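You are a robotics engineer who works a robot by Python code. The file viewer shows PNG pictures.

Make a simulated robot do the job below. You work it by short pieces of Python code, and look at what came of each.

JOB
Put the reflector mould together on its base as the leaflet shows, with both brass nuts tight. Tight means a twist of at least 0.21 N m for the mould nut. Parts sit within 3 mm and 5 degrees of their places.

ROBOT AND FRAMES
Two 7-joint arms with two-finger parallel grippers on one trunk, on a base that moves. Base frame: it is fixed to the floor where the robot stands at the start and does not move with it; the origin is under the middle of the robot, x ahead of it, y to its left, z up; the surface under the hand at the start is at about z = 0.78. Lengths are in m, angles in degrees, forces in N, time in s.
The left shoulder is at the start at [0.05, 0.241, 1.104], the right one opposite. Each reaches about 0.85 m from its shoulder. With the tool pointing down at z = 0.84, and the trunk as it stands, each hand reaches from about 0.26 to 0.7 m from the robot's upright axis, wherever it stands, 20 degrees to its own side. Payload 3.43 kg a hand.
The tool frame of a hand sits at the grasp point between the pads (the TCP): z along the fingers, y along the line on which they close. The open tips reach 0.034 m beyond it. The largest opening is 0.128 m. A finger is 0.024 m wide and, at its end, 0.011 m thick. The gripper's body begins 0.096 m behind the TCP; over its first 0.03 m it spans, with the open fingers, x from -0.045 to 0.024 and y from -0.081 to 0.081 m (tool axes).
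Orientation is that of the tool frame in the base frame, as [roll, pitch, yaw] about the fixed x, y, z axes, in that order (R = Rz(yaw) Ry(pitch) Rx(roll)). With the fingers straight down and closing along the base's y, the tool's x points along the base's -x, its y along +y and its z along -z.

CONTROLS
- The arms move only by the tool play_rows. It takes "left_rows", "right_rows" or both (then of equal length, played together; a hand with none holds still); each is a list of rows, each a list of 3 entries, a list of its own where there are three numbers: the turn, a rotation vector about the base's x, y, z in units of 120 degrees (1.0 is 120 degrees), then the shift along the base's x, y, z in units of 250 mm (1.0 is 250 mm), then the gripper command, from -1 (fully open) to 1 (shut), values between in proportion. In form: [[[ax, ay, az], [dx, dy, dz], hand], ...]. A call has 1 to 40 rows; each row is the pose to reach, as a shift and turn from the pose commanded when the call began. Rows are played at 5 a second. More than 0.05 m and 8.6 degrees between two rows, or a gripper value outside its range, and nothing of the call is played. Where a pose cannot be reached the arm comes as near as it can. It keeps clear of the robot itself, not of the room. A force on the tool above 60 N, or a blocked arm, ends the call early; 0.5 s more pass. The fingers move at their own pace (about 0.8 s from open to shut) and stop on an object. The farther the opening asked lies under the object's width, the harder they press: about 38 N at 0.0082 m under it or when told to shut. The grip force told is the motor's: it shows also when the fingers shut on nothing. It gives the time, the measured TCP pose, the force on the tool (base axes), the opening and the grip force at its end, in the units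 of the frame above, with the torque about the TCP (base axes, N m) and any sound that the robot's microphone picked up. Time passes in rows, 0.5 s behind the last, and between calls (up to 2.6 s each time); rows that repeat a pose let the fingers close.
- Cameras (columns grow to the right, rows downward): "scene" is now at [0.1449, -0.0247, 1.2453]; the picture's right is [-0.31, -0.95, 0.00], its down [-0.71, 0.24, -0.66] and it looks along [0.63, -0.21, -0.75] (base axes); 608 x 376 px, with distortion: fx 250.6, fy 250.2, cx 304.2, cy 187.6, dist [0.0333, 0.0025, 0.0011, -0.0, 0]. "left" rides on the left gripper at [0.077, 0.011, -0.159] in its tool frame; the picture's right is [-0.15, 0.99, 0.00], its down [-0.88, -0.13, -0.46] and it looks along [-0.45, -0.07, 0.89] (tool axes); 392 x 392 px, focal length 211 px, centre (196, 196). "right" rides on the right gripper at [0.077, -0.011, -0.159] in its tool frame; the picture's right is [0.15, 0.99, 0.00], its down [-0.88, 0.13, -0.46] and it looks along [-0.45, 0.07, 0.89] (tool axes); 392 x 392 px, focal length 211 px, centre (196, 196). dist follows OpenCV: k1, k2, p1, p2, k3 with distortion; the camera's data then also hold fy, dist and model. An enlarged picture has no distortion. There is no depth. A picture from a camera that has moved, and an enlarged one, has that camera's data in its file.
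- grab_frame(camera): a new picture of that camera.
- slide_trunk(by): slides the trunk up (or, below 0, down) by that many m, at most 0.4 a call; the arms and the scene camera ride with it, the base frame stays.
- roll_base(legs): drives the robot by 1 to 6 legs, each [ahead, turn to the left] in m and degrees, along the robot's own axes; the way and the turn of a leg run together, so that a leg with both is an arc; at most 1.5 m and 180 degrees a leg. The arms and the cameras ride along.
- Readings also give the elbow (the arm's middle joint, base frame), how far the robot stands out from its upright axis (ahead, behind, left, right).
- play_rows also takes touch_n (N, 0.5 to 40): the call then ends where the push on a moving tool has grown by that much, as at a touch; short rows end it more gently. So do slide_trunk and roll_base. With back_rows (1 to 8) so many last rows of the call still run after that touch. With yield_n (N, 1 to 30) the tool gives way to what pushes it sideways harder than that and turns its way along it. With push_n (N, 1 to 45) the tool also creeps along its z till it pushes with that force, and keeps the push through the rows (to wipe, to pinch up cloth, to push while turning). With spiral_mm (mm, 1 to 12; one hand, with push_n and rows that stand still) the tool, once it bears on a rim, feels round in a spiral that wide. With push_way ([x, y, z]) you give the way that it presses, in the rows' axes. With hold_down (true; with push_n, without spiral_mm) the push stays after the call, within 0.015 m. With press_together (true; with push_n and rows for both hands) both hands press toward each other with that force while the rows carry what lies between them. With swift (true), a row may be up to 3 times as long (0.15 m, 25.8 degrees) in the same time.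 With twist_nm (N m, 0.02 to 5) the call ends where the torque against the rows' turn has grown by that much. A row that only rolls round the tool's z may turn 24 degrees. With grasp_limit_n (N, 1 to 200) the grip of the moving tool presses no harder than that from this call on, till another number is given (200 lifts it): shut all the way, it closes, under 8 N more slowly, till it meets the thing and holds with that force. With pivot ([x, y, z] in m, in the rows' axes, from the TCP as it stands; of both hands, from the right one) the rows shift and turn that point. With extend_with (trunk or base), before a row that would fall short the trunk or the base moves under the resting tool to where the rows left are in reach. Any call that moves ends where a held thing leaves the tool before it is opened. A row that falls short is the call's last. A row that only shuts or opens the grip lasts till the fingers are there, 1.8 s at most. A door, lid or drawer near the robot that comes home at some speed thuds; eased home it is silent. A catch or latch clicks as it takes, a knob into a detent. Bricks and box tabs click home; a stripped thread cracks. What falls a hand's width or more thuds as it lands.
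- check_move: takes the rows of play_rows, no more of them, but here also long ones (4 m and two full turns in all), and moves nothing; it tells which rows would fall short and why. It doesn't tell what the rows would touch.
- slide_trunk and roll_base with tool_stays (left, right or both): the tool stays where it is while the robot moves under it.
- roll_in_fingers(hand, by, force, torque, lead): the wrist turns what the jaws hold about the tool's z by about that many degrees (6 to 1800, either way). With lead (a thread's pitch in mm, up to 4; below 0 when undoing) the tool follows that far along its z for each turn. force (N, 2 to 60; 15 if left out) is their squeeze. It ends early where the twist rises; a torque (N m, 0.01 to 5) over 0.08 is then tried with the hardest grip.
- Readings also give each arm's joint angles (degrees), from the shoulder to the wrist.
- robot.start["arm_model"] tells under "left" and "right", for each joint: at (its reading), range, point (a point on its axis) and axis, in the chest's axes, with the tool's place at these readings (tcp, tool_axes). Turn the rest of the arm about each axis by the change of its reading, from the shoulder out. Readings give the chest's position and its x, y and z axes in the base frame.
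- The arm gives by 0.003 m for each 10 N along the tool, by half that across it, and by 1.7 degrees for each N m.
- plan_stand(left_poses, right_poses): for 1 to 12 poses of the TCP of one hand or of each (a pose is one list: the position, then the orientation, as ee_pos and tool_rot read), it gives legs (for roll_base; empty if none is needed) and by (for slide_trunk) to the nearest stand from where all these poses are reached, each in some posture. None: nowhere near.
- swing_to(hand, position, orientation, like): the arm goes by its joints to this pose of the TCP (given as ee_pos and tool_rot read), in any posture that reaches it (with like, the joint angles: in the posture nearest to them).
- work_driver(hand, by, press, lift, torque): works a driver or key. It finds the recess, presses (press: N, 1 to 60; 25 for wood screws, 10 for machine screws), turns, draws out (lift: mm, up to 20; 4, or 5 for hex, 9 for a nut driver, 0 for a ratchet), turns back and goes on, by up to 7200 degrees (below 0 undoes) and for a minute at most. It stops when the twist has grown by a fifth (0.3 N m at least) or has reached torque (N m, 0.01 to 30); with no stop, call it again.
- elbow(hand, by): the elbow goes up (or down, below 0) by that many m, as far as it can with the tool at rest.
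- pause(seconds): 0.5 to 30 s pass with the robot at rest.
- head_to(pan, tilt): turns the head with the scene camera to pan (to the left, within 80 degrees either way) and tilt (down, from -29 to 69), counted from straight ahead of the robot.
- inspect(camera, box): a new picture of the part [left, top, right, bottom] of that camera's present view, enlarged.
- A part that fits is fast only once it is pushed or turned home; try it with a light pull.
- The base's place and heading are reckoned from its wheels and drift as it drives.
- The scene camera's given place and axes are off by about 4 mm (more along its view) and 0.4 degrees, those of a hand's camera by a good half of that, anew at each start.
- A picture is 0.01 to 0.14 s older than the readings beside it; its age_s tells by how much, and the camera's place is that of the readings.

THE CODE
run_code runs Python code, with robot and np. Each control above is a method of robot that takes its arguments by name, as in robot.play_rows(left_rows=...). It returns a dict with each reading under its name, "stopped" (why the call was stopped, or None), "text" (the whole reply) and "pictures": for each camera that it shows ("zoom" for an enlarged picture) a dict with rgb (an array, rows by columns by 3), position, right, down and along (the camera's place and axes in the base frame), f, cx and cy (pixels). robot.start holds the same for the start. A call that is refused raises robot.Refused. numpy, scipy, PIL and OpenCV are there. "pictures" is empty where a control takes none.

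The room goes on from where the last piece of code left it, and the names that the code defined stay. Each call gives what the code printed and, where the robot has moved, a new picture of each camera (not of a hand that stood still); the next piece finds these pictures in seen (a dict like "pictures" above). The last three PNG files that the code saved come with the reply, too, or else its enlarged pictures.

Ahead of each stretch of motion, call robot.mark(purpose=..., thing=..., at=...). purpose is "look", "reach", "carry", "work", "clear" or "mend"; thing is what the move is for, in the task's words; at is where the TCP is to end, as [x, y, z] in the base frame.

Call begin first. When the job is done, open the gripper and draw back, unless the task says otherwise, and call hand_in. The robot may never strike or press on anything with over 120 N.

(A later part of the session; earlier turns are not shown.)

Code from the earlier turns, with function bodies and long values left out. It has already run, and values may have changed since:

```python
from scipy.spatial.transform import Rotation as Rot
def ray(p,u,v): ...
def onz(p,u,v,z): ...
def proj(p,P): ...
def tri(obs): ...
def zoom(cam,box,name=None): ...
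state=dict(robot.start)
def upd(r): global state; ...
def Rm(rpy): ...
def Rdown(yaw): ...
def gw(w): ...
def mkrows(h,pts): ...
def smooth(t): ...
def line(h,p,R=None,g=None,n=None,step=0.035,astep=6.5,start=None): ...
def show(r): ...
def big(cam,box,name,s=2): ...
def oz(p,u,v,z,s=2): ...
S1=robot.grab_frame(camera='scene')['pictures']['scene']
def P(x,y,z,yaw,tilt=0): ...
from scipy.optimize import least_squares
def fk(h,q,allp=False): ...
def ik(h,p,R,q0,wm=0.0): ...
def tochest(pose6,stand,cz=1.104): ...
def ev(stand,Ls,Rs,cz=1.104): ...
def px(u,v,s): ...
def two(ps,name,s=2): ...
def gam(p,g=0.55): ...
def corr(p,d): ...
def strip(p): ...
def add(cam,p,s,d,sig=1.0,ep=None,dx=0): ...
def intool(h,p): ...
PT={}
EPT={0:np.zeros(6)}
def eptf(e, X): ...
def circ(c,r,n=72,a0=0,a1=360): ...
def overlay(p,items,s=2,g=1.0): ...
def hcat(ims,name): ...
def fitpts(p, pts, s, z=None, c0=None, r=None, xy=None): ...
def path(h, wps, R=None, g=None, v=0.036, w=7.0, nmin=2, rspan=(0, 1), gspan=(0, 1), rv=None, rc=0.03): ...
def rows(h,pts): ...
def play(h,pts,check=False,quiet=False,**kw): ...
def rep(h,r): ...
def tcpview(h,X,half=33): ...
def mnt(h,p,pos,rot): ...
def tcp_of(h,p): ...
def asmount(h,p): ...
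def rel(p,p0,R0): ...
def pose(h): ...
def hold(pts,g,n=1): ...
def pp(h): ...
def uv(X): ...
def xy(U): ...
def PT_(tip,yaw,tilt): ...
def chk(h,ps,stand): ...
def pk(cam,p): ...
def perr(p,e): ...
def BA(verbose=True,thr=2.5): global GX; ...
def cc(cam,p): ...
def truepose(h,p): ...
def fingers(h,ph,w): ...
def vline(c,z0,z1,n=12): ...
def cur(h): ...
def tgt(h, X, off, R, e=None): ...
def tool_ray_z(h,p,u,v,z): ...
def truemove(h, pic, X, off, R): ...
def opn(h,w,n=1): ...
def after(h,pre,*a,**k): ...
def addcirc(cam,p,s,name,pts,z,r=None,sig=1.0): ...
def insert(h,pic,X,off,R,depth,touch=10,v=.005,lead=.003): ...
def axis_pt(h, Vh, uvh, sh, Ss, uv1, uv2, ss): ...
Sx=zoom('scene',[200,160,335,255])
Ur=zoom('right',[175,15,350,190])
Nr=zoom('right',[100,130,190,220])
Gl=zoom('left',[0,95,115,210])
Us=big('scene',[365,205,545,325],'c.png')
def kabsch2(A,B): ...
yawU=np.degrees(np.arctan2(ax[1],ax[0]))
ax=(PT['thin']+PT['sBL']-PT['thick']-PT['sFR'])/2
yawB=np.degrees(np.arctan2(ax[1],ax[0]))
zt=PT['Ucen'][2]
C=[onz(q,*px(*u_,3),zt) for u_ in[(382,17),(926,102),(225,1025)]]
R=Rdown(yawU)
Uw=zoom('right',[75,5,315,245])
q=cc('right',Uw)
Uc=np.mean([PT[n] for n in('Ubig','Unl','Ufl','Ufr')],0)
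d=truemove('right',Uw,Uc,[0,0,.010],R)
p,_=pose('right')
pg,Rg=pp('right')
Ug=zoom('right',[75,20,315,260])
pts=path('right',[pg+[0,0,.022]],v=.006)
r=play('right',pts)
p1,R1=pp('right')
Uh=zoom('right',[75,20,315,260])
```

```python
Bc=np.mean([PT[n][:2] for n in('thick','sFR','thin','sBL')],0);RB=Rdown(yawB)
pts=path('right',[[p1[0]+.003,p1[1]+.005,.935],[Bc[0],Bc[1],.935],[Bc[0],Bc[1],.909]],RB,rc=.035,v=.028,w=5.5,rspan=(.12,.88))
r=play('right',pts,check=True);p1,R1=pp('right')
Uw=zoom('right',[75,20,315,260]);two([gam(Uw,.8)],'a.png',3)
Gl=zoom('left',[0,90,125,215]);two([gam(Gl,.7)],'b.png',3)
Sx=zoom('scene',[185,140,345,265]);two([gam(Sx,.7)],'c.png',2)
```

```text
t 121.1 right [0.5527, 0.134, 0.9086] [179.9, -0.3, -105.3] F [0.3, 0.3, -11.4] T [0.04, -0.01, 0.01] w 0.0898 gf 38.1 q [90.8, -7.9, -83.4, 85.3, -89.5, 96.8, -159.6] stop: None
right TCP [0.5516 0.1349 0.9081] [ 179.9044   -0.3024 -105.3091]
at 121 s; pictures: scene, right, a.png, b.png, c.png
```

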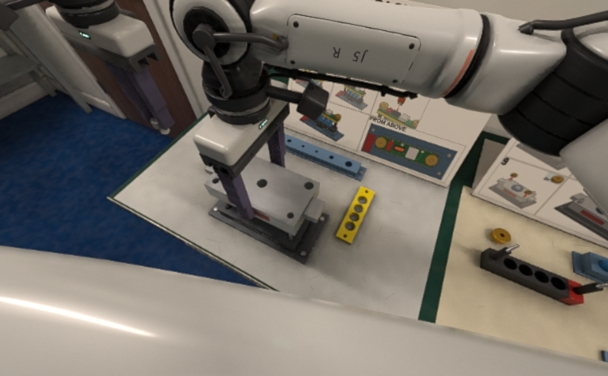

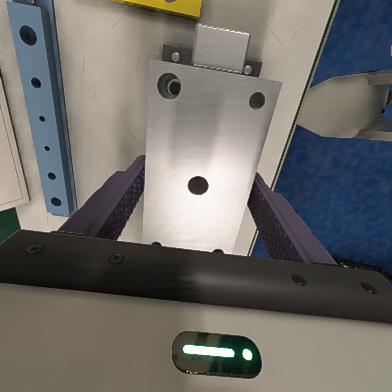

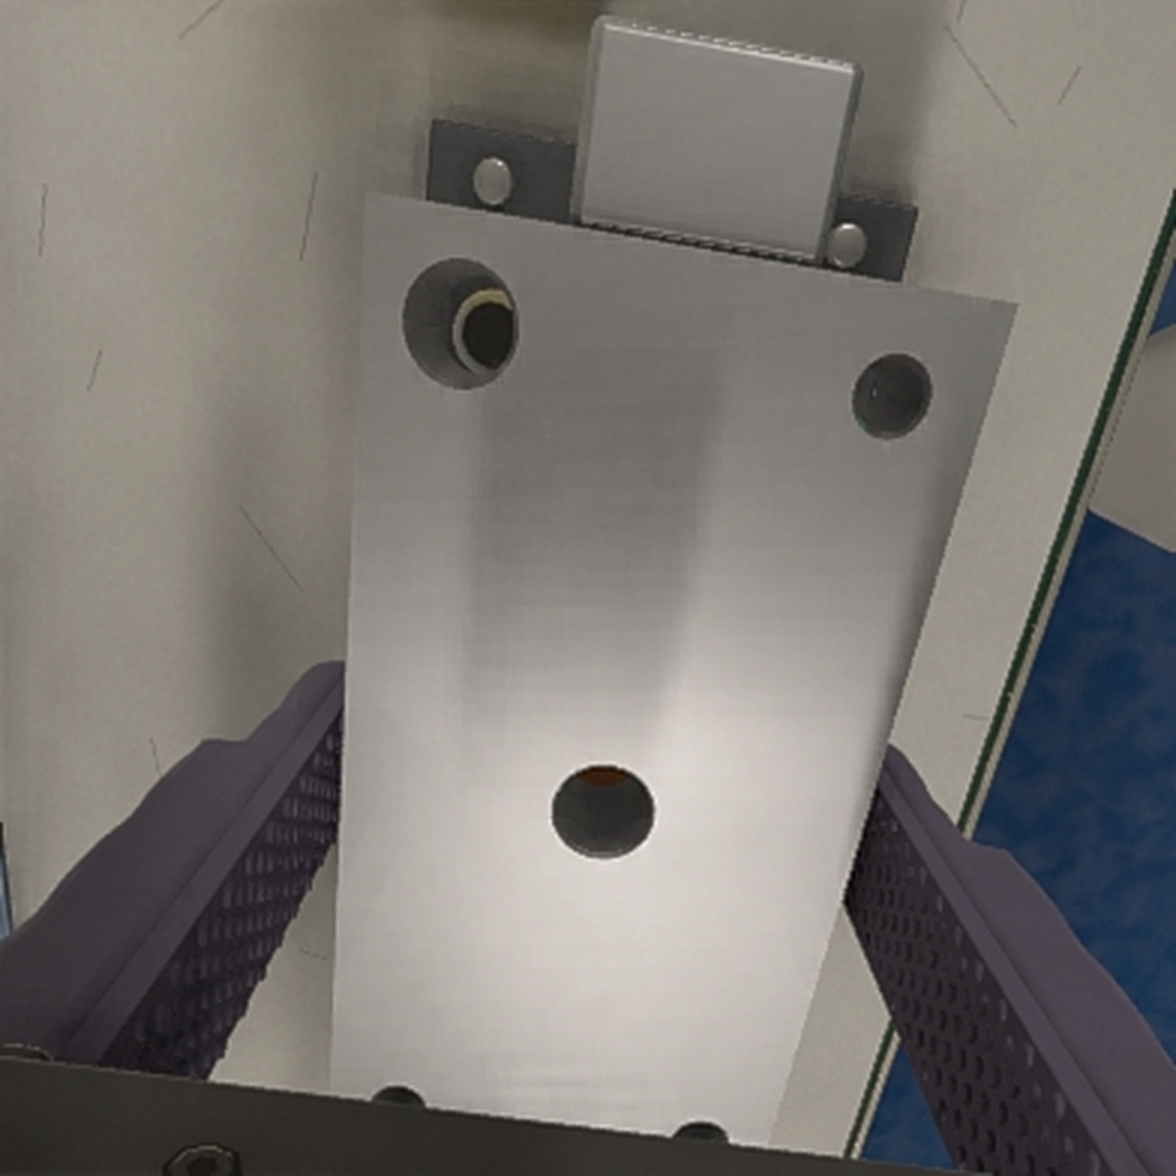

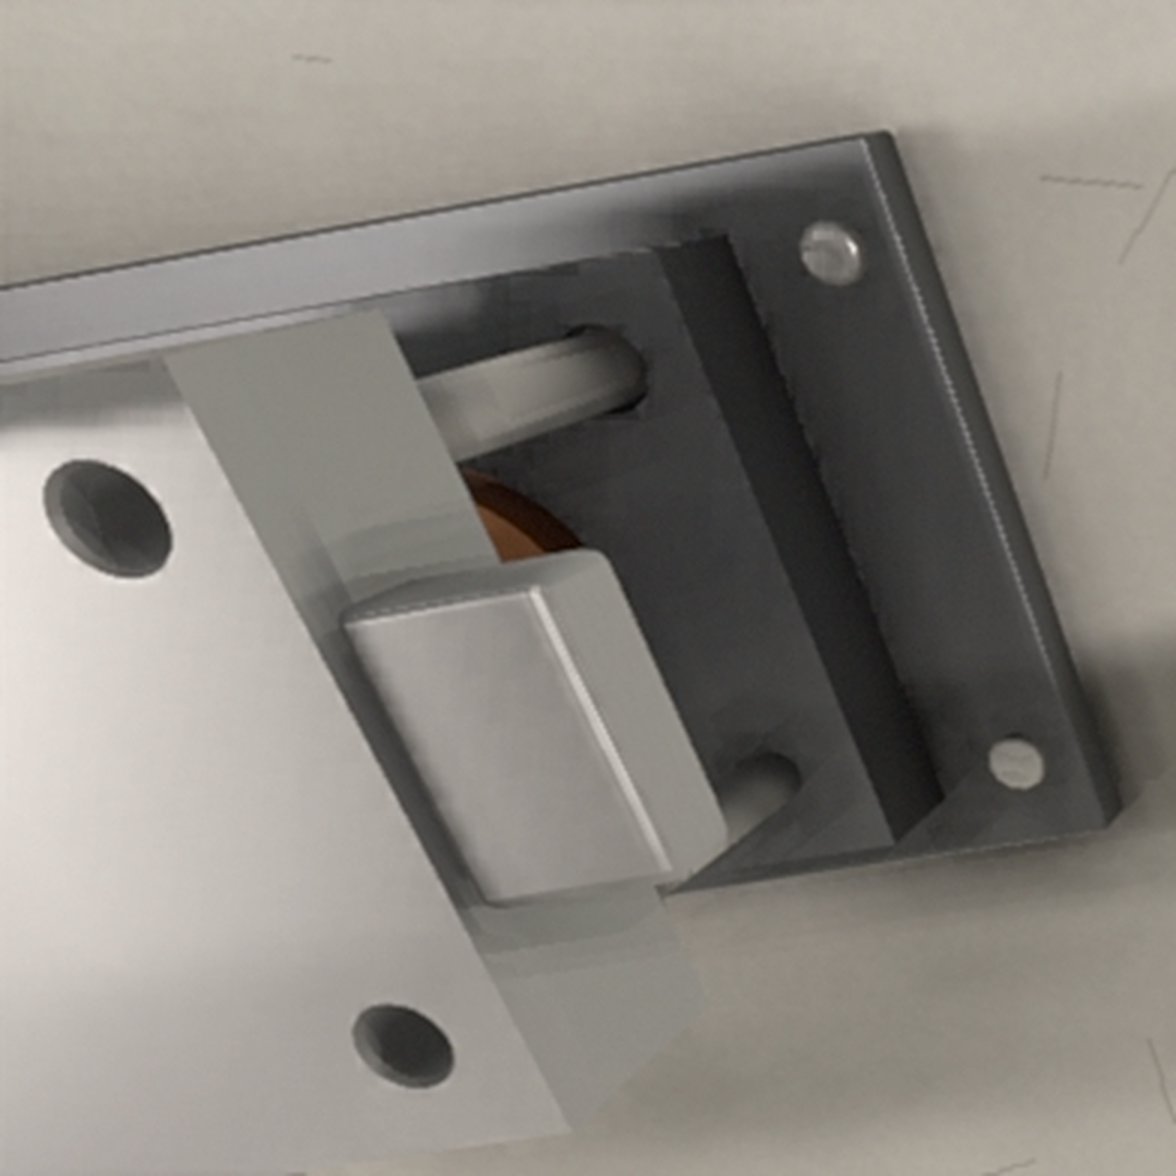

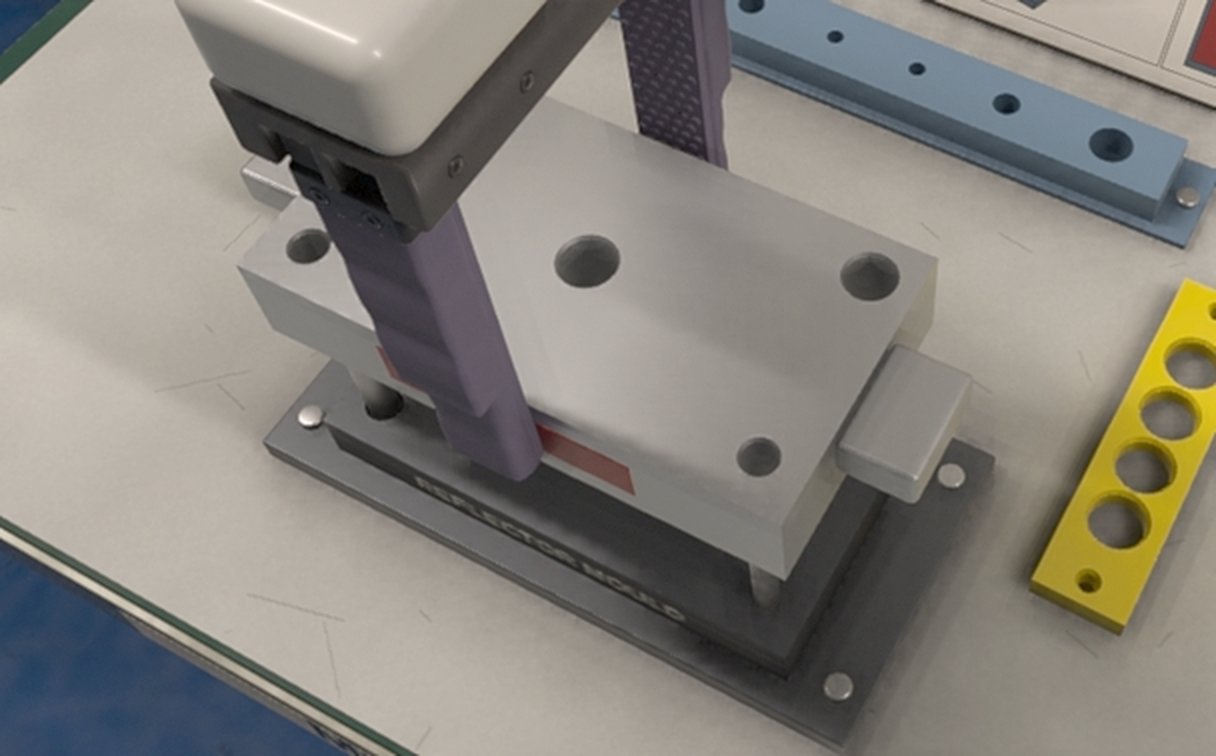

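```python
Rk=zoom('right',[0,10,210,220]);two([gam(Rk,.8)],'a.png',3)
Bh=zoom('right',[150,66,190,106]);two([gam(Bh,.7)],'b.png',2)
```

```text
at 121 s; pictures: a.png, b.png
```

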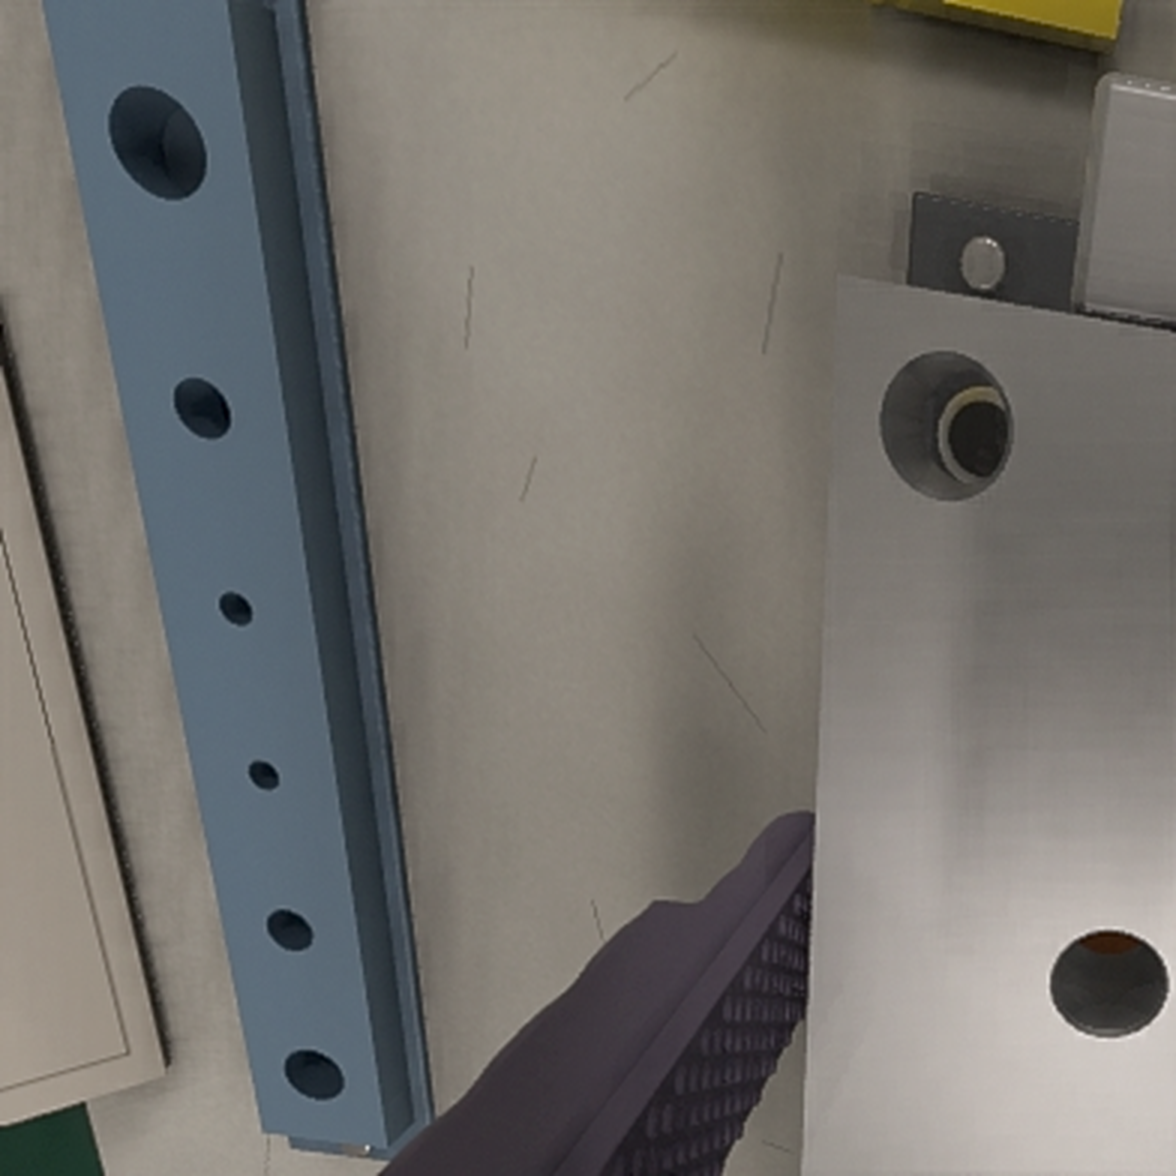

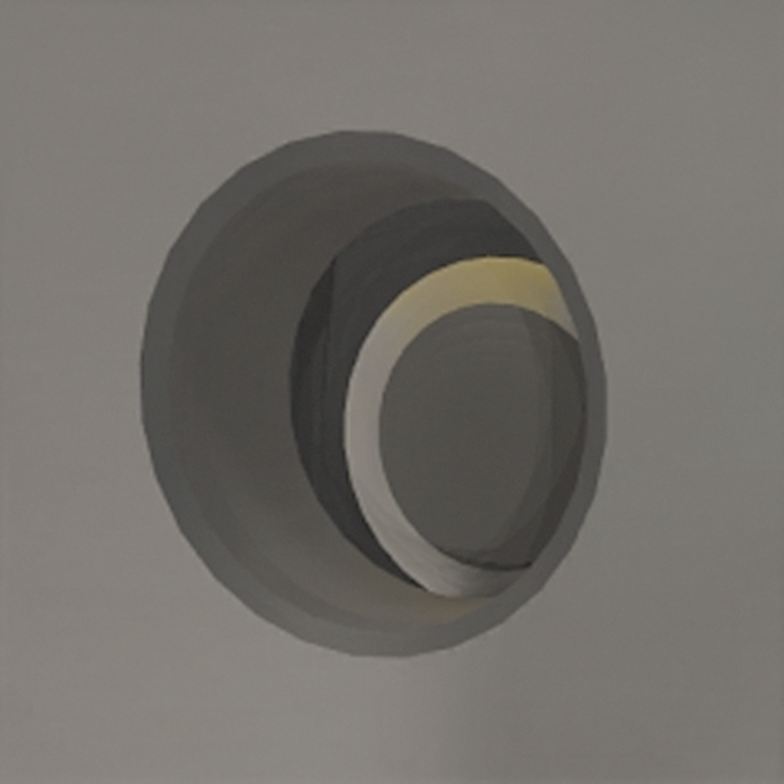

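```python
add('right',Uw,3,dict(scBR=(492,181),scFR=(846,244)),.6)
add('right',Rk,3,dict(hBr=(202,408),hB2=(236,608),hB1=(264,775),hTn=(290,930)),.6)
add('right',Bh,2,dict(gThick=(498,438)),2.)
add('left',Gl,3,dict(scFL=(829,252),scBL=(1016,763)))
add('scene',Sx,2,dict(scFL=(310,415),scFR=(838,686),scBR=(951,475),yN=(1088,581),y1=(1119,520),hBr=(1006,103),hB2=(917,68),hB1=(835,36),rkR=(1187,197)),.8)
BA();print('gThick',PT['gThick'],'gThin',PT['gThin'])
PM=dict(big=(-.0708,.0309,0),frs=(-.0708,-.0309,0),thin=(.0708,-.0309,0),bls=(.0708,.0309,0),cen=(0,0,0),cBR=(-.085,.045,0),cFR=(-.085,-.045,0),cFL=(.085,-.045,0),cBL=(.085,.045,0),bFL=(.085,-.045,-.0315),bFR=(-.085,-.045,-.0315))
def plateR(x): return Rot.from_rotvec([x[3],x[4],0])*Rot.from_euler('z',x[5])
def platept(x,m): return x[:3]+plateR(x).apply([m[0],-m[1],m[2]])
def fitplate(obs,z0):
    def f(x): return np.concatenate([(proj(cc(c_,p_),platept(x,PM[n]))[0]-px(*uv_,s))*w for c_,p_,s,w,D in obs for n,uv_ in D.items()])
    s=least_squares(f,np.r_[Bc,z0,0,0,np.radians(yawB)],x_scale=1e-3,loss='soft_l1');print('res',np.round(s.fun,1));x=s.x
    print('plate',x[:3],'tilt',np.degrees(x[3:5]),'yaw',np.degrees(x[5]));return x
xp=fitplate([('right',Uw,3,1.5,dict(big=(461,323),frs=(892,396),cen=(603,811),cBR=(367,191),cFR=(1019,304))),('left',Gl,3,1,dict(thin=(109,518),bls=(404,1046),cFL=(160,358),cBL=(571,1131),bFL=(383,311))),('scene',Sx,2,1,dict(thin=(308,245),cen=(587,261),big=(870,276),frs=(759,456),cFL=(238,266),cBR=(937,259),cFR=(782,524),bFR=(785,581)))],.9)
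H=[platept(xp,np.array(PM[n])+[0,0,-.0315]) for n in('big','frs','thin','bls')];Tg=[PT[n] for n in('gThick','sFR','gThin','sBL')]
for a_,b_ in zip(H,Tg): print(a_,b_,(b_-a_)*1000)
print(kabsch2(H,Tg))
p0,R0=truepose('right',Uw);print('plate centre in tool',R0.inv().apply(xp[:3]-p0),'tool',p0,R0.as_euler('xyz',degrees=True))
```

```text
left [-0.1983  0.1576  0.288 ] [ 0.109  -0.0215 -0.0451]
right [-1.4835  0.6471  7.7162] [-0.057  -0.2512 -0.1988]
scene [ 1.4304  0.6716 -5.9535] [-0.2147  0.2911 -0.3961]
rms 0.4649809804262146 [ 0.0116  0.034   0.0226 -0.1041  0.0294  0.0537]
   ('left', 'tThick', 1) [0.0048 4.2222]
gThick [0.5618 0.0579 0.8624] gThin [0.5405 0.2102 0.8606]
res [ 0.2  0.7 -0.4  0.2  0.   0.7 -1.  -2.1  0.  -1.3  0.5  0.6 -0.4 -0.1  1.9 -0.9  0.4  0.3 -2.4 -0.6 -0.2 -0.   0.   0.  -0.   0.6 -0.2  1.  -2.5 -1.6  1.3
  0.2 -0.3  1.9 -0.  -0.9]
plate [0.5515 0.1329 0.8988] tilt [-0.2956  0.1188] yaw 74.7075676233114
[0.5626 0.0563 0.8677] [0.5618 0.0579 0.8624] [-0.7648  1.5112 -5.2753]
[0.503  0.0726 0.8677] [0.5027 0.0738 0.8553] [ -0.2875   1.1475 -12.3662]
[0.5403 0.2092 0.8669] [0.5405 0.2102 0.8606] [ 0.1791  0.9861 -6.2828]
[0.5999 0.1929 0.8669] [0.5999 0.1937 0.8546] [  0.0043   0.8044 -12.299 ]
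(np.float64(-0.24180003464076297), array([0.5514, 0.1328]), array([0.5512, 0.1339]), array([[-0.0002,  0.0004],
       [ 0.0002, -0.0002],
       [ 0.0001, -0.0002],
       [-0.    , -0.0001]]))
plate centre in tool [ 0.0002 -0.0002  0.0095] tool [0.5514 0.1333 0.9083] [ 179.903    -0.3499 -105.3284]
at 121 s; pictures: none, as the robot has not moved
```

```python
p,Rc=pose('right')
dR=Rot.from_euler('z',-0.22,degrees=True)*Rot.from_rotvec([-xp[3],-xp[4],0])
bot=platept(xp,[0,0,-.0315]);p0,R0=truepose('right',Uw)
botnew=p0+dR.apply(bot-p0);d=np.r_[np.array([.5513,.1338])-botnew[:2],0];print(d)
robot.mark(purpose='work',thing='upper half',at=[.5513,.1338,.851])
pts=path('right',[p+d-[0,0,.003],p+d-[0,0,.064]],dR*Rc,v=.004,rc=.001,rspan=(0,.05) )
print(len(pts))
r=play('right',pts,touch_n=15);p2,R2=pp('right');print('went',p2-p)
Uw2=zoom('right',[75,20,315,260]);Gl2=zoom('left',[0,90,125,215]);two([gam(Uw2,.8),gam(Gl2,.7)],'a.png',2)
Sx2=zoom('scene',[185,150,345,275]);two([gam(Sx2,.7)],'c.png',2)
```

```text
[-0.0002  0.0008  0.    ]
21
t 125.7 right [0.5493, 0.1341, 0.851] [-179.8, 0.3, -105.4] F [-0.3, -0.2, -8.7] T [0.15, -0.13, 0.05] w 0.0898 gf 37.8 q [85.9, -7.5, -88.8, 86.1, -94.3, 91.3, -159.2] stop: stopped in row 21 (right hand): the force on the tool changed by as much as was asked; the commanded pose now lies on the row's line, as far along as the tool got
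   > stopped in row 21 (right hand): the force on the tool changed by as much as was asked; the commanded pose now lies on the row's line, as far along as the tool got
right TCP [0.5522 0.1356 0.853 ] [ 179.9605    0.2714 -105.6294]
went [ 0.0006  0.0006 -0.0551]
at 126 s; pictures: scene, right, a.png, c.png
```

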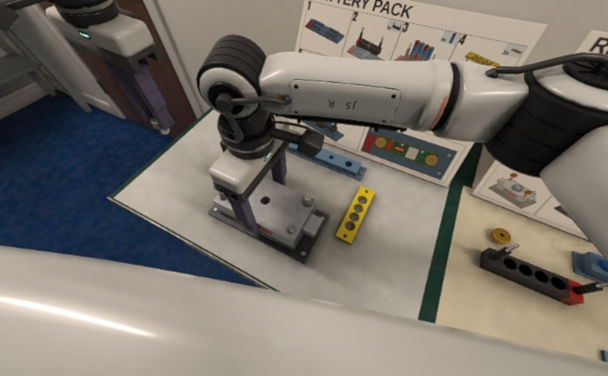

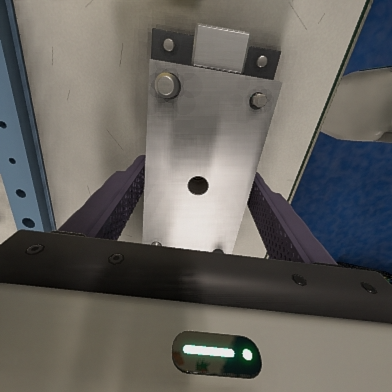

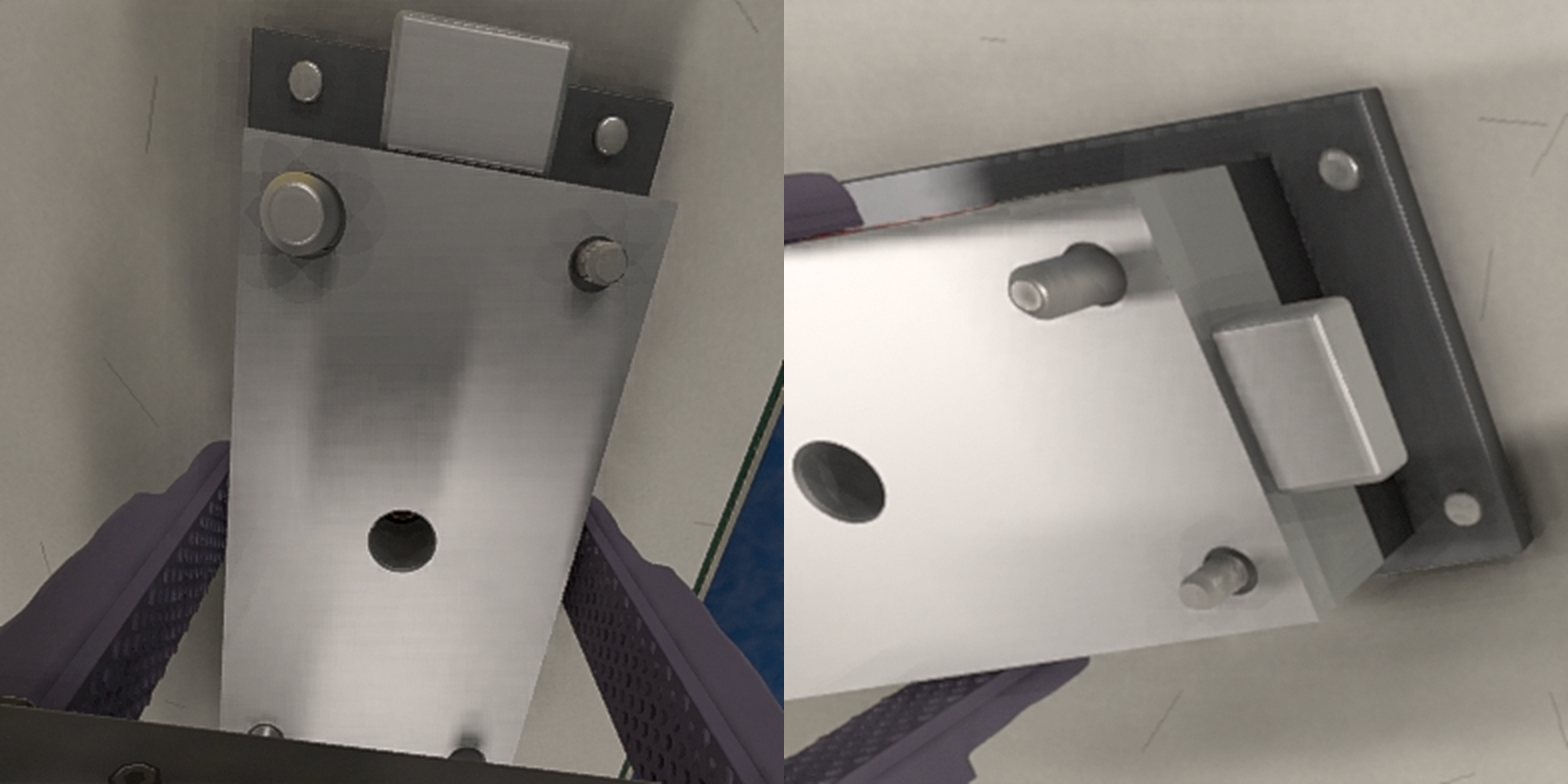

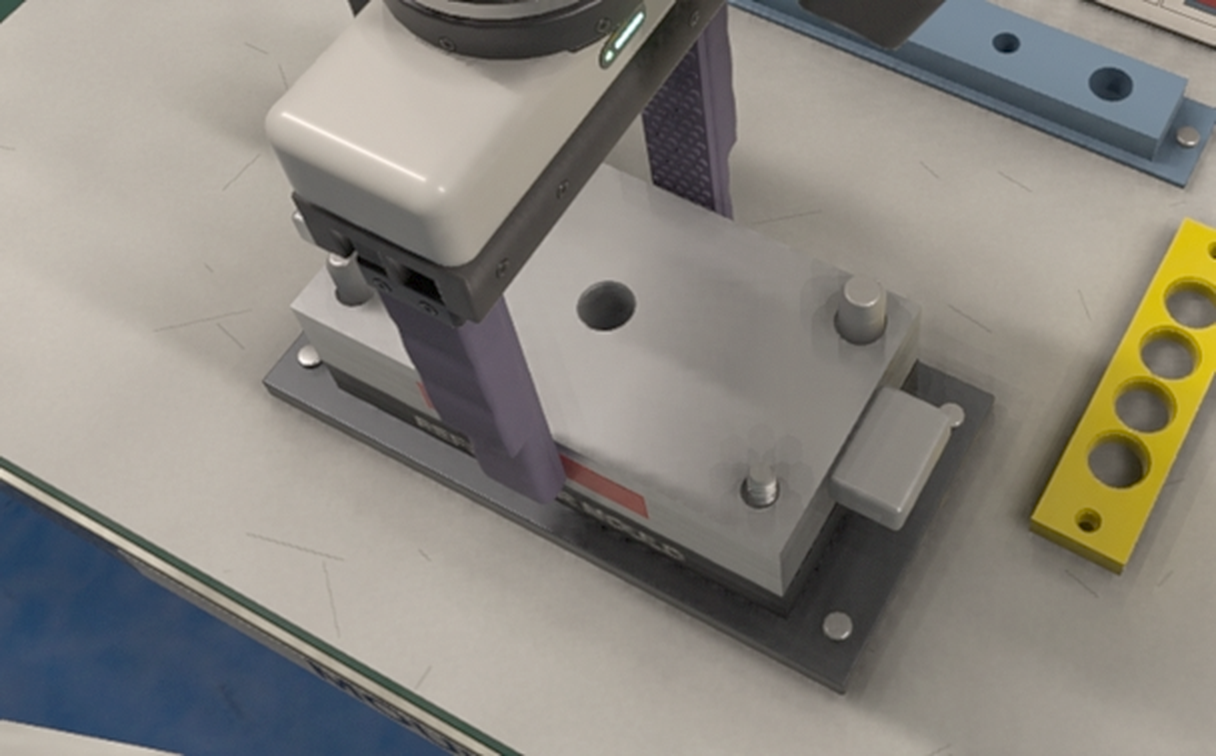

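```python
add('right',Uw2,2,dict(scBR=(305,80),scFR=(611,134),sFR=(604,264)),.6)
add('left',Gl2,2,dict(scFL=(1338,169),scBL=(1462,508)),dx=784)
add('scene',Sx2,2,dict(scFL=(309,355),scFR=(837,626),yN=(1088,520),y1=(1119,460),hBr=(1006,42),rkR=(1187,136)),.8)
BA(False)
xp=fitplate([('right',Uw2,2,1.5,dict(cen=(402,541),cBR=(244,127),cFR=(679,202))),('left',Gl2,2,1,dict(cen=(839-784,482),cFL=(1134-784,182),cBL=(1319-784,622),bFL=(1226-784,165))),('scene',Sx2,2,1,dict(cen=(606,305),cFL=(290,306),cBR=(921,309),cFR=(781,551),bFR=(784,597)))],.841)
```

```text
res [ 0.3 -0.2 -0.3 -1.4 -0.2 -0.2  0.7 -1.  -0.1  0.8  0.2 -0.7 -0.5  0.3 -0.8  0.1 -1.7 -0.   0.5 -2.3 -1.6  2.2 -1.2 -1. ]
plate [0.5512 0.1348 0.843 ] tilt [-0.267  -0.5908] yaw 74.42975933816933
at 126 s; pictures: none, as the robot has not moved
```

```python
p,Rc=pose('right')
pts=path('right',[p-[0,0,.0045]],v=.002);pts=pts+[pts[-1]]*2
r=play('right',pts);p2,R2=pp('right')
Uw2=zoom('right',[75,20,315,260]);Gl2=zoom('left',[0,90,125,215]);two([gam(Uw2,.8),gam(Gl2,.7)],'a.png',2)
Sx2=zoom('scene',[185,150,345,275]);two([gam(Sx2,.7)],'c.png',2)
```

```text
t 126.8 right [0.5492, 0.1336, 0.851] [-179.9, 0.2, -105.4] F [-1.4, 1.2, 2.2] T [-0.31, -0.35, 0.1] w 0.0898 gf 37.7 q [85.8, -7.4, -88.8, 86.0, -94.3, 91.3, -159.2] stop: None
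right TCP [0.5522 0.1352 0.8529] [ 179.9474    0.2278 -105.681 ]
at 127 s; pictures: scene, a.png, c.png
```

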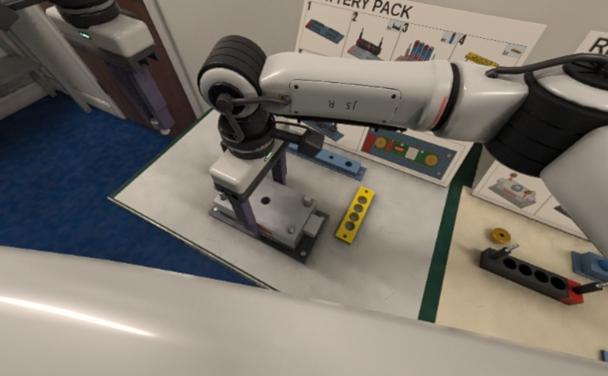

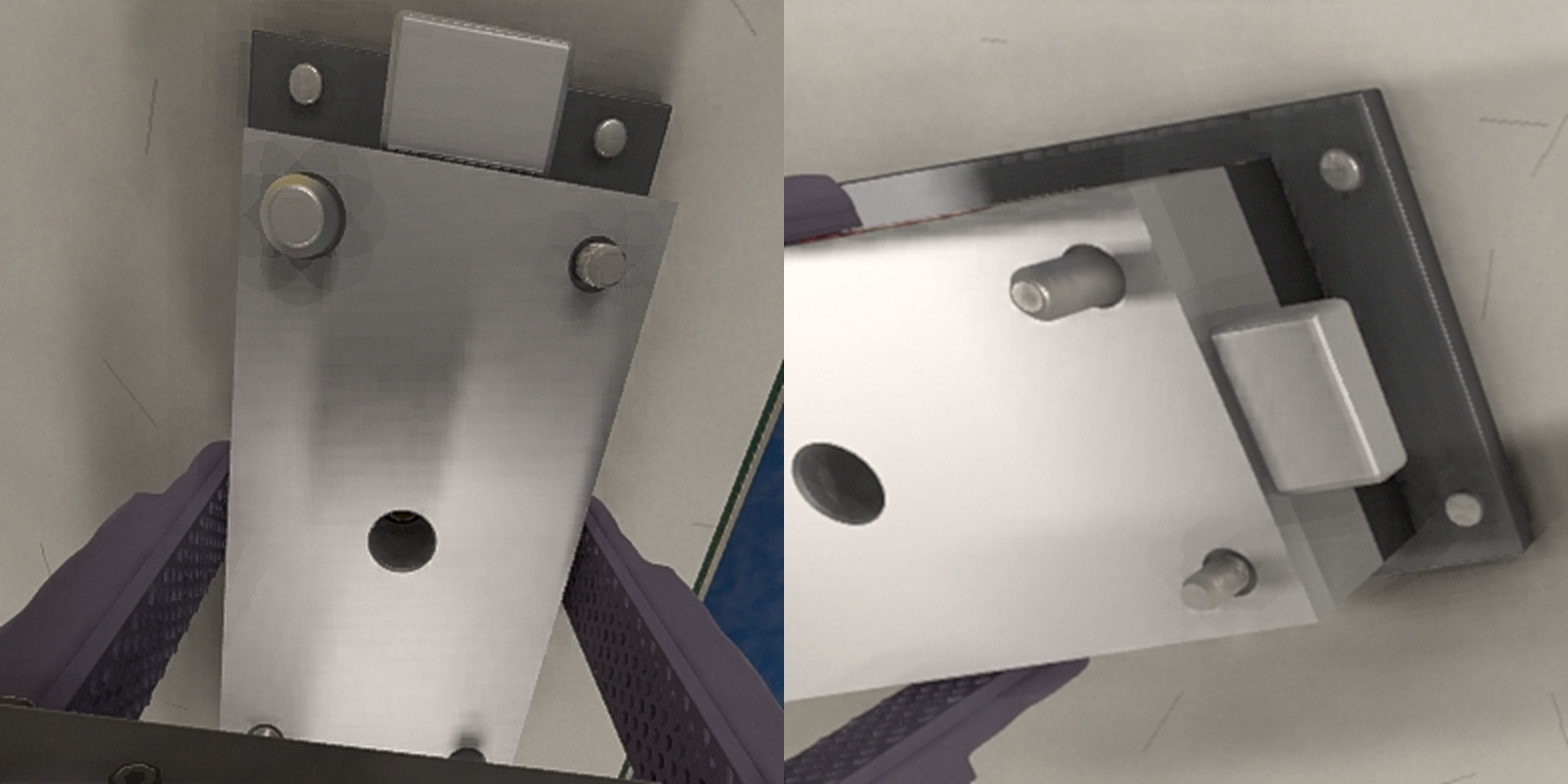

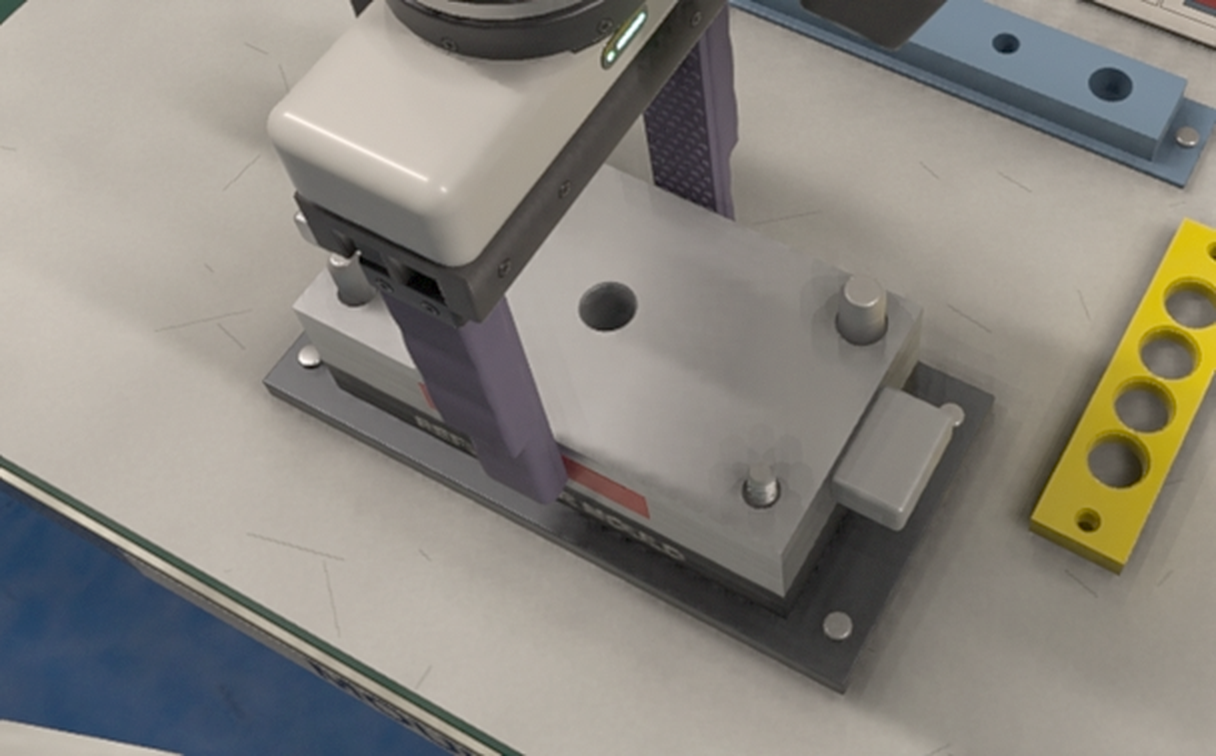

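```python
Sn=robot.grab_frame(camera='scene')['pictures']['scene']
def ep0(p):
    e=EPT[0];Rr=Rot.from_rotvec(e[3:]).inv();q=dict(p);q['position']=Rr.apply(np.array(p['position'])-np.array([.5,0,.8])-e[:3])+np.array([.5,0,.8])
    for k in('right','down','along'): q[k]=Rr.apply(np.array(p[k]))
    return q
q0=ep0(cc('scene',S1));q1=cc('scene',Sn)
for a_,b_ in[((307.5,19.5),(547,25)),((328.5,19.5),(593,31))]:
    X,e=tri([(q0,*a_),(q1,*b_)]);print(uv(X),e)
ring0=onz(q0,487,117.8,.789);print('ring',ring0,uv(ring0));print('core2 check',onz(q0,511.5,146.5,.815))
BRc=uv(onz(q0,469,136,.781));print(BRc)
def box(x,y,z,n=7): return np.array(np.meshgrid(np.linspace(*x,n),np.linspace(*y,n),np.linspace(*z,n))).reshape(3,-1).T
BODY=np.vstack([box((-.045,.024),(-.081,.081),(-.126,-.096),9),box((-.05,.035),(-.075,.075),(-.17,-.126),9),box((-.048,.048),(-.048,.048),(-.30,-.17)),box((.03,.115),(-.045,.02),(-.19,-.13)),box((-.012,.012),(-.06,.06),(-.096,.034),9)])
def leafclear(p,R,slope):
    X=np.array([uv(a) for a in p+R.apply(BODY)]);e=np.array([slope,0,1]);e/=np.linalg.norm(e);n=np.array([e[2],0,-e[0]])
    D=X-BRc;s=D@e;w=D@n;ds=np.maximum(0,np.maximum(-s,s-.31));dv=np.maximum(0,-D[:,1]);return np.sqrt(ds**2+dv**2+np.minimum(w,0)**2).min()
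for yaw,tilt in[(-55,20),(-45,20),(-65,20),(-55,16)]:
    out=[]
    for dz in(0,.04,.1):
        ps=PT_([*ring0[:2],.786+dz],yaw,tilt);out.append([round(leafclear(np.array(ps[:3]),Rm(ps[3:]),s_),3) for s_ in(.5,.6)])
    ps=PT_([*ring0[:2],.786],yaw,tilt);st=(0.1985,0.003,1.9);pc,Rr=tochest(ps,st);qq_,e,a=ik('right',pc,Rr,np.array(state['right_joint angles']),wm=.5)
    print(yaw,tilt,out,np.round(qq_),round(e,1))
```

```text
[ 0.8903 -0.0201  1.0428] [0.0008 0.0008]
[ 0.8784 -0.0727  1.0472] [0.0005 0.0005]
ring [ 0.6259 -0.7962  0.789 ] [ 0.822  -0.5917  0.789 ]
core2 check [ 0.4719 -0.712   0.815 ]
[ 0.7425 -0.5027  0.781 ]
-55 20 [[np.float64(0.0), np.float64(0.0)], [np.float64(0.0), np.float64(0.003)], [np.float64(0.011), np.float64(0.022)]] [  83.   79.  -97.   43.  -88.   61. -157.] 0.0
-45 20 [[np.float64(0.0), np.float64(0.0)], [np.float64(0.001), np.float64(0.009)], [np.float64(0.016), np.float64(0.023)]] [  72.   80.  -83.   42.  -88.   61. -171.] 0.0
-65 20 [[np.float64(0.0), np.float64(0.0)], [np.float64(0.0), np.float64(0.0)], [np.float64(0.004), np.float64(0.02)]] [  82.   77.  -96.   42.  -93.   63. -145.] 0.0
-55 16 [[np.float64(0.0), np.float64(0.0)], [np.float64(0.0), np.float64(0.003)], [np.float64(0.011), np.float64(0.024)]] [  82.   73.  -96.   30.  -83.   66. -165.] 0.0
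at 127 s; pictures: none, as the robot has not moved
```

```python
def edges(x,y,z,n=14):
    out=[]
    for a in x:
        for b in y: out+=[[a,b,c] for c in np.linspace(*z,n)]
    for a in x:
        for c in z: out+=[[a,b,c] for b in np.linspace(*y,n)]
    for b in y:
        for c in z: out+=[[a,b,c] for a in np.linspace(*x,n)]
    return np.array(out)
Sg=zoom('scene',[170,20,370,250]);p,Rc=pose('right')
M=[edges((-.024,.024),(-.068,.068),(-.12,-.096)),edges((-.036,.028),(-.068,.068),(-.16,-.12)),edges((.05,.105),(-.035,.015),(-.19,-.14)),np.vstack([circ([0,0,z],.042,24) for z in(-.18,-.236,-.28)])]
overlay(cc('scene',Sg),[p+Rc.apply(m) for m in M],3,.7).save('a.png')
Sl=zoom('scene',[0,0,200,140]);pl_,Rl=pose('left');M[2]=M[2]*[1,-1,1]
overlay(cc('scene',Sl),[pl_+Rl.apply(m) for m in M],2,.7).save('b.png')
```

```text
at 127 s; pictures: a.png, b.png
```

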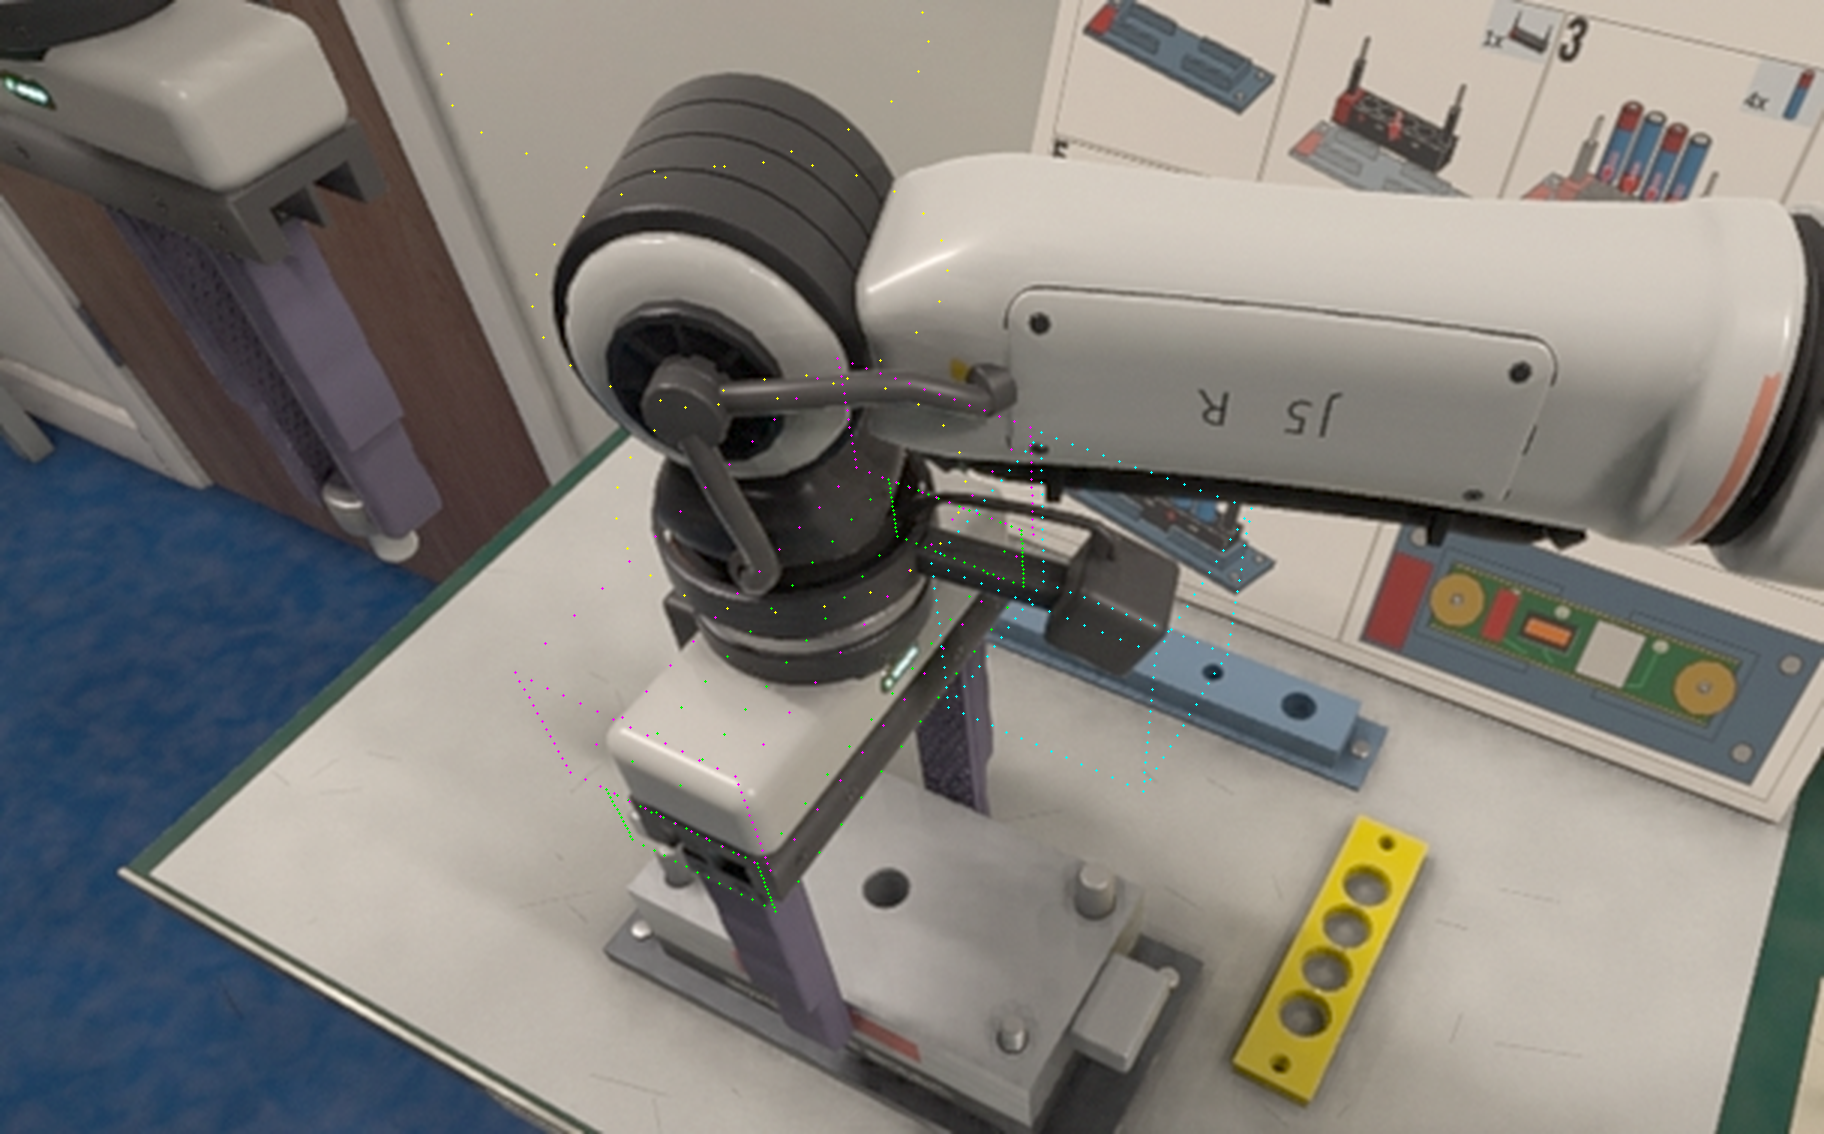

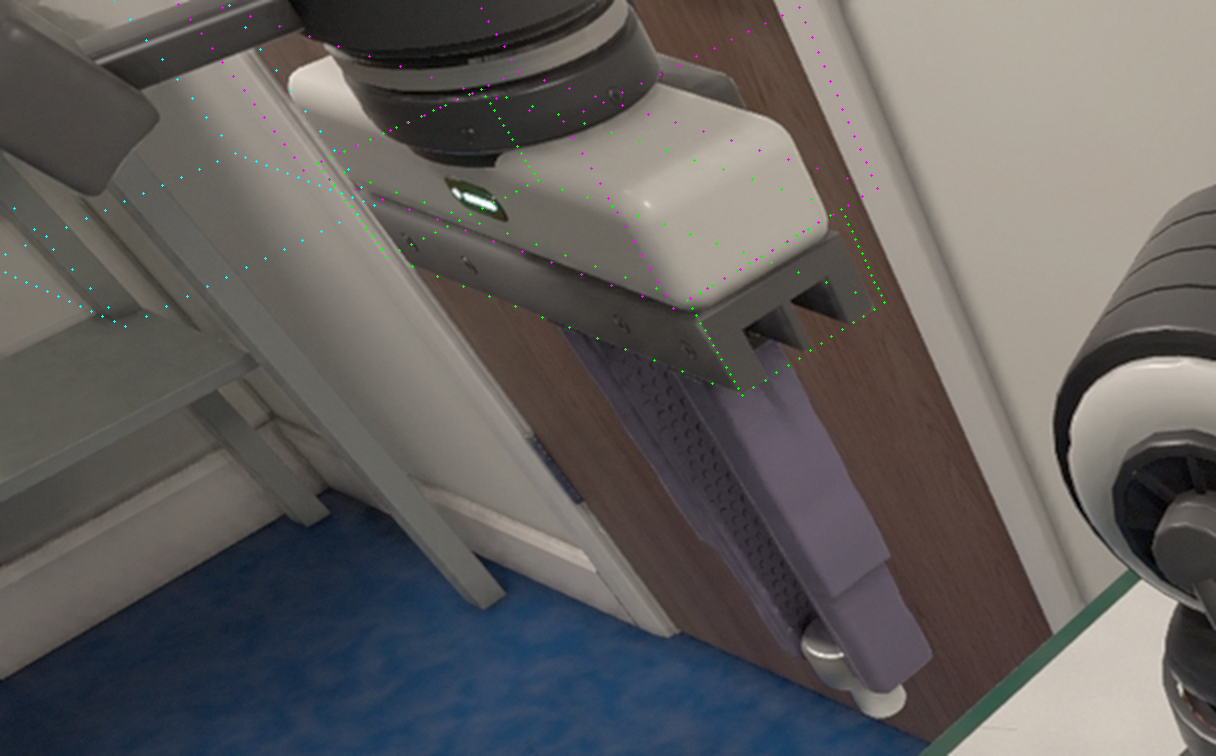

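```python
BODY=np.vstack([box((-.024,.024),(-.068,.068),(-.146,-.096),9),box((-.046,0),(-.03,.03),(-.15,-.10)),np.vstack([circ([0,0,z],.04,16) for z in np.linspace(-.28,-.15,8)]),box((.03,.11),(-.035,.015),(-.19,-.14)),box((-.012,.012),(-.058,.058),(-.096,.0),7),box((-.012,.012),(-.05,.05),(0,.034),5)])
rg=np.array([.622,-.797])
st=(0.1985,0.003,1.9)
for yaw,tilt in[(-55,20),(-48,20),(-48,24),(-55,25),(-60,25),(-52,28),(150,-20),(150,-23),(160,-24),(140,-20)]:
    out=[]
    for dz in(0,.03,.08):
        ps=PT_([*rg,.786+dz],yaw,tilt);out.append(int(1000*leafclear(np.array(ps[:3]),Rm(ps[3:]),.53)))
    ps=PT_([*rg,.786],yaw,tilt);pc,Rr=tochest(ps,st);q0_=np.array([75,78,-85,45,-90,62,-150 if tilt>0 else 0.]);qq_,e,a=ik('right',pc,Rr,q0_,wm=.5)
    print(yaw,tilt,out,np.round(qq_),round(e,1))
```

```text
-55 20 [0, 5, 21] [  74.   80.  -84.   44.  -92.   62. -157.] 0.0
-48 20 [3, 12, 22] [  72.   81.  -82.   43.  -89.   61. -167.] 0.0
-48 24 [2, 12, 21] [  70.   85.  -84.   52.  -91.   55. -161.] 0.0
-55 25 [0, 5, 17] [  71.   85.  -85.   55.  -96.   56. -149.] 0.0
-60 25 [0, 0, 16] [  72.   84.  -85.   55.  -99.   57. -142.] 0.0
-52 28 [0, 8, 17] [  69.   88.  -85.   60.  -97.   51. -149.] 0.0
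150 -20 [18, 24, 28] [ 70.  80. -81.  36. -79.  62. -14.] 0.0
150 -23 [18, 25, 27] [ 68.  84. -82.  44. -77.  57. -11.] 0.0
160 -24 [27, 30, 31] [ 66.  83. -80.  38. -70.  58. -28.] 0.0
140 -20 [11, 18, 24] [ 71.  81. -82.  41. -85.  61.   2.] 0.0
at 127 s; pictures: none, as the robot has not moved
```

```python
robot.mark(purpose='clear',thing='upper half',at=[.56,-.40,.96])
p,Rc=pose('right');Rw=Rdown(-85)
rv=[0,0,-85-74.4];Rend=Rot.from_rotvec(rv,degrees=True)*Rc;fix=(Rw*Rend.inv());print(fix.as_rotvec(degrees=True))
pts=after('right',opn('right',.112),[p+[0,0,.09],[.56,-.15,.96],[.56,-.40,.96]],Rw,gw(.08),rc=.03,rspan=(.11,1),gspan=(.3,.8),w=7.5)
print(len(pts))
r=play('right',pts,check=True)
Sx=zoom('scene',[200,155,335,262]);two([gam(Sx,.7)],'a.png',2)
Gl=zoom('left',[0,95,125,220]);two([gam(Gl,.7)],'b.png',3)
```

```text
[0.2224 0.0721 0.0809]
31
t 134.6 right [0.5591, -0.4014, 0.9551] [-179.9, -0.3, 95.0] F [-0.2, 0.2, 0.6] T [-0.01, -0.02, -0.01] w 0.0811 gf 0.0 q [95.3, 86.3, -78.8, 116.3, -81.9, 104.6, -62.2] stop: None
at 135 s; pictures: scene, right, a.png, b.png
```

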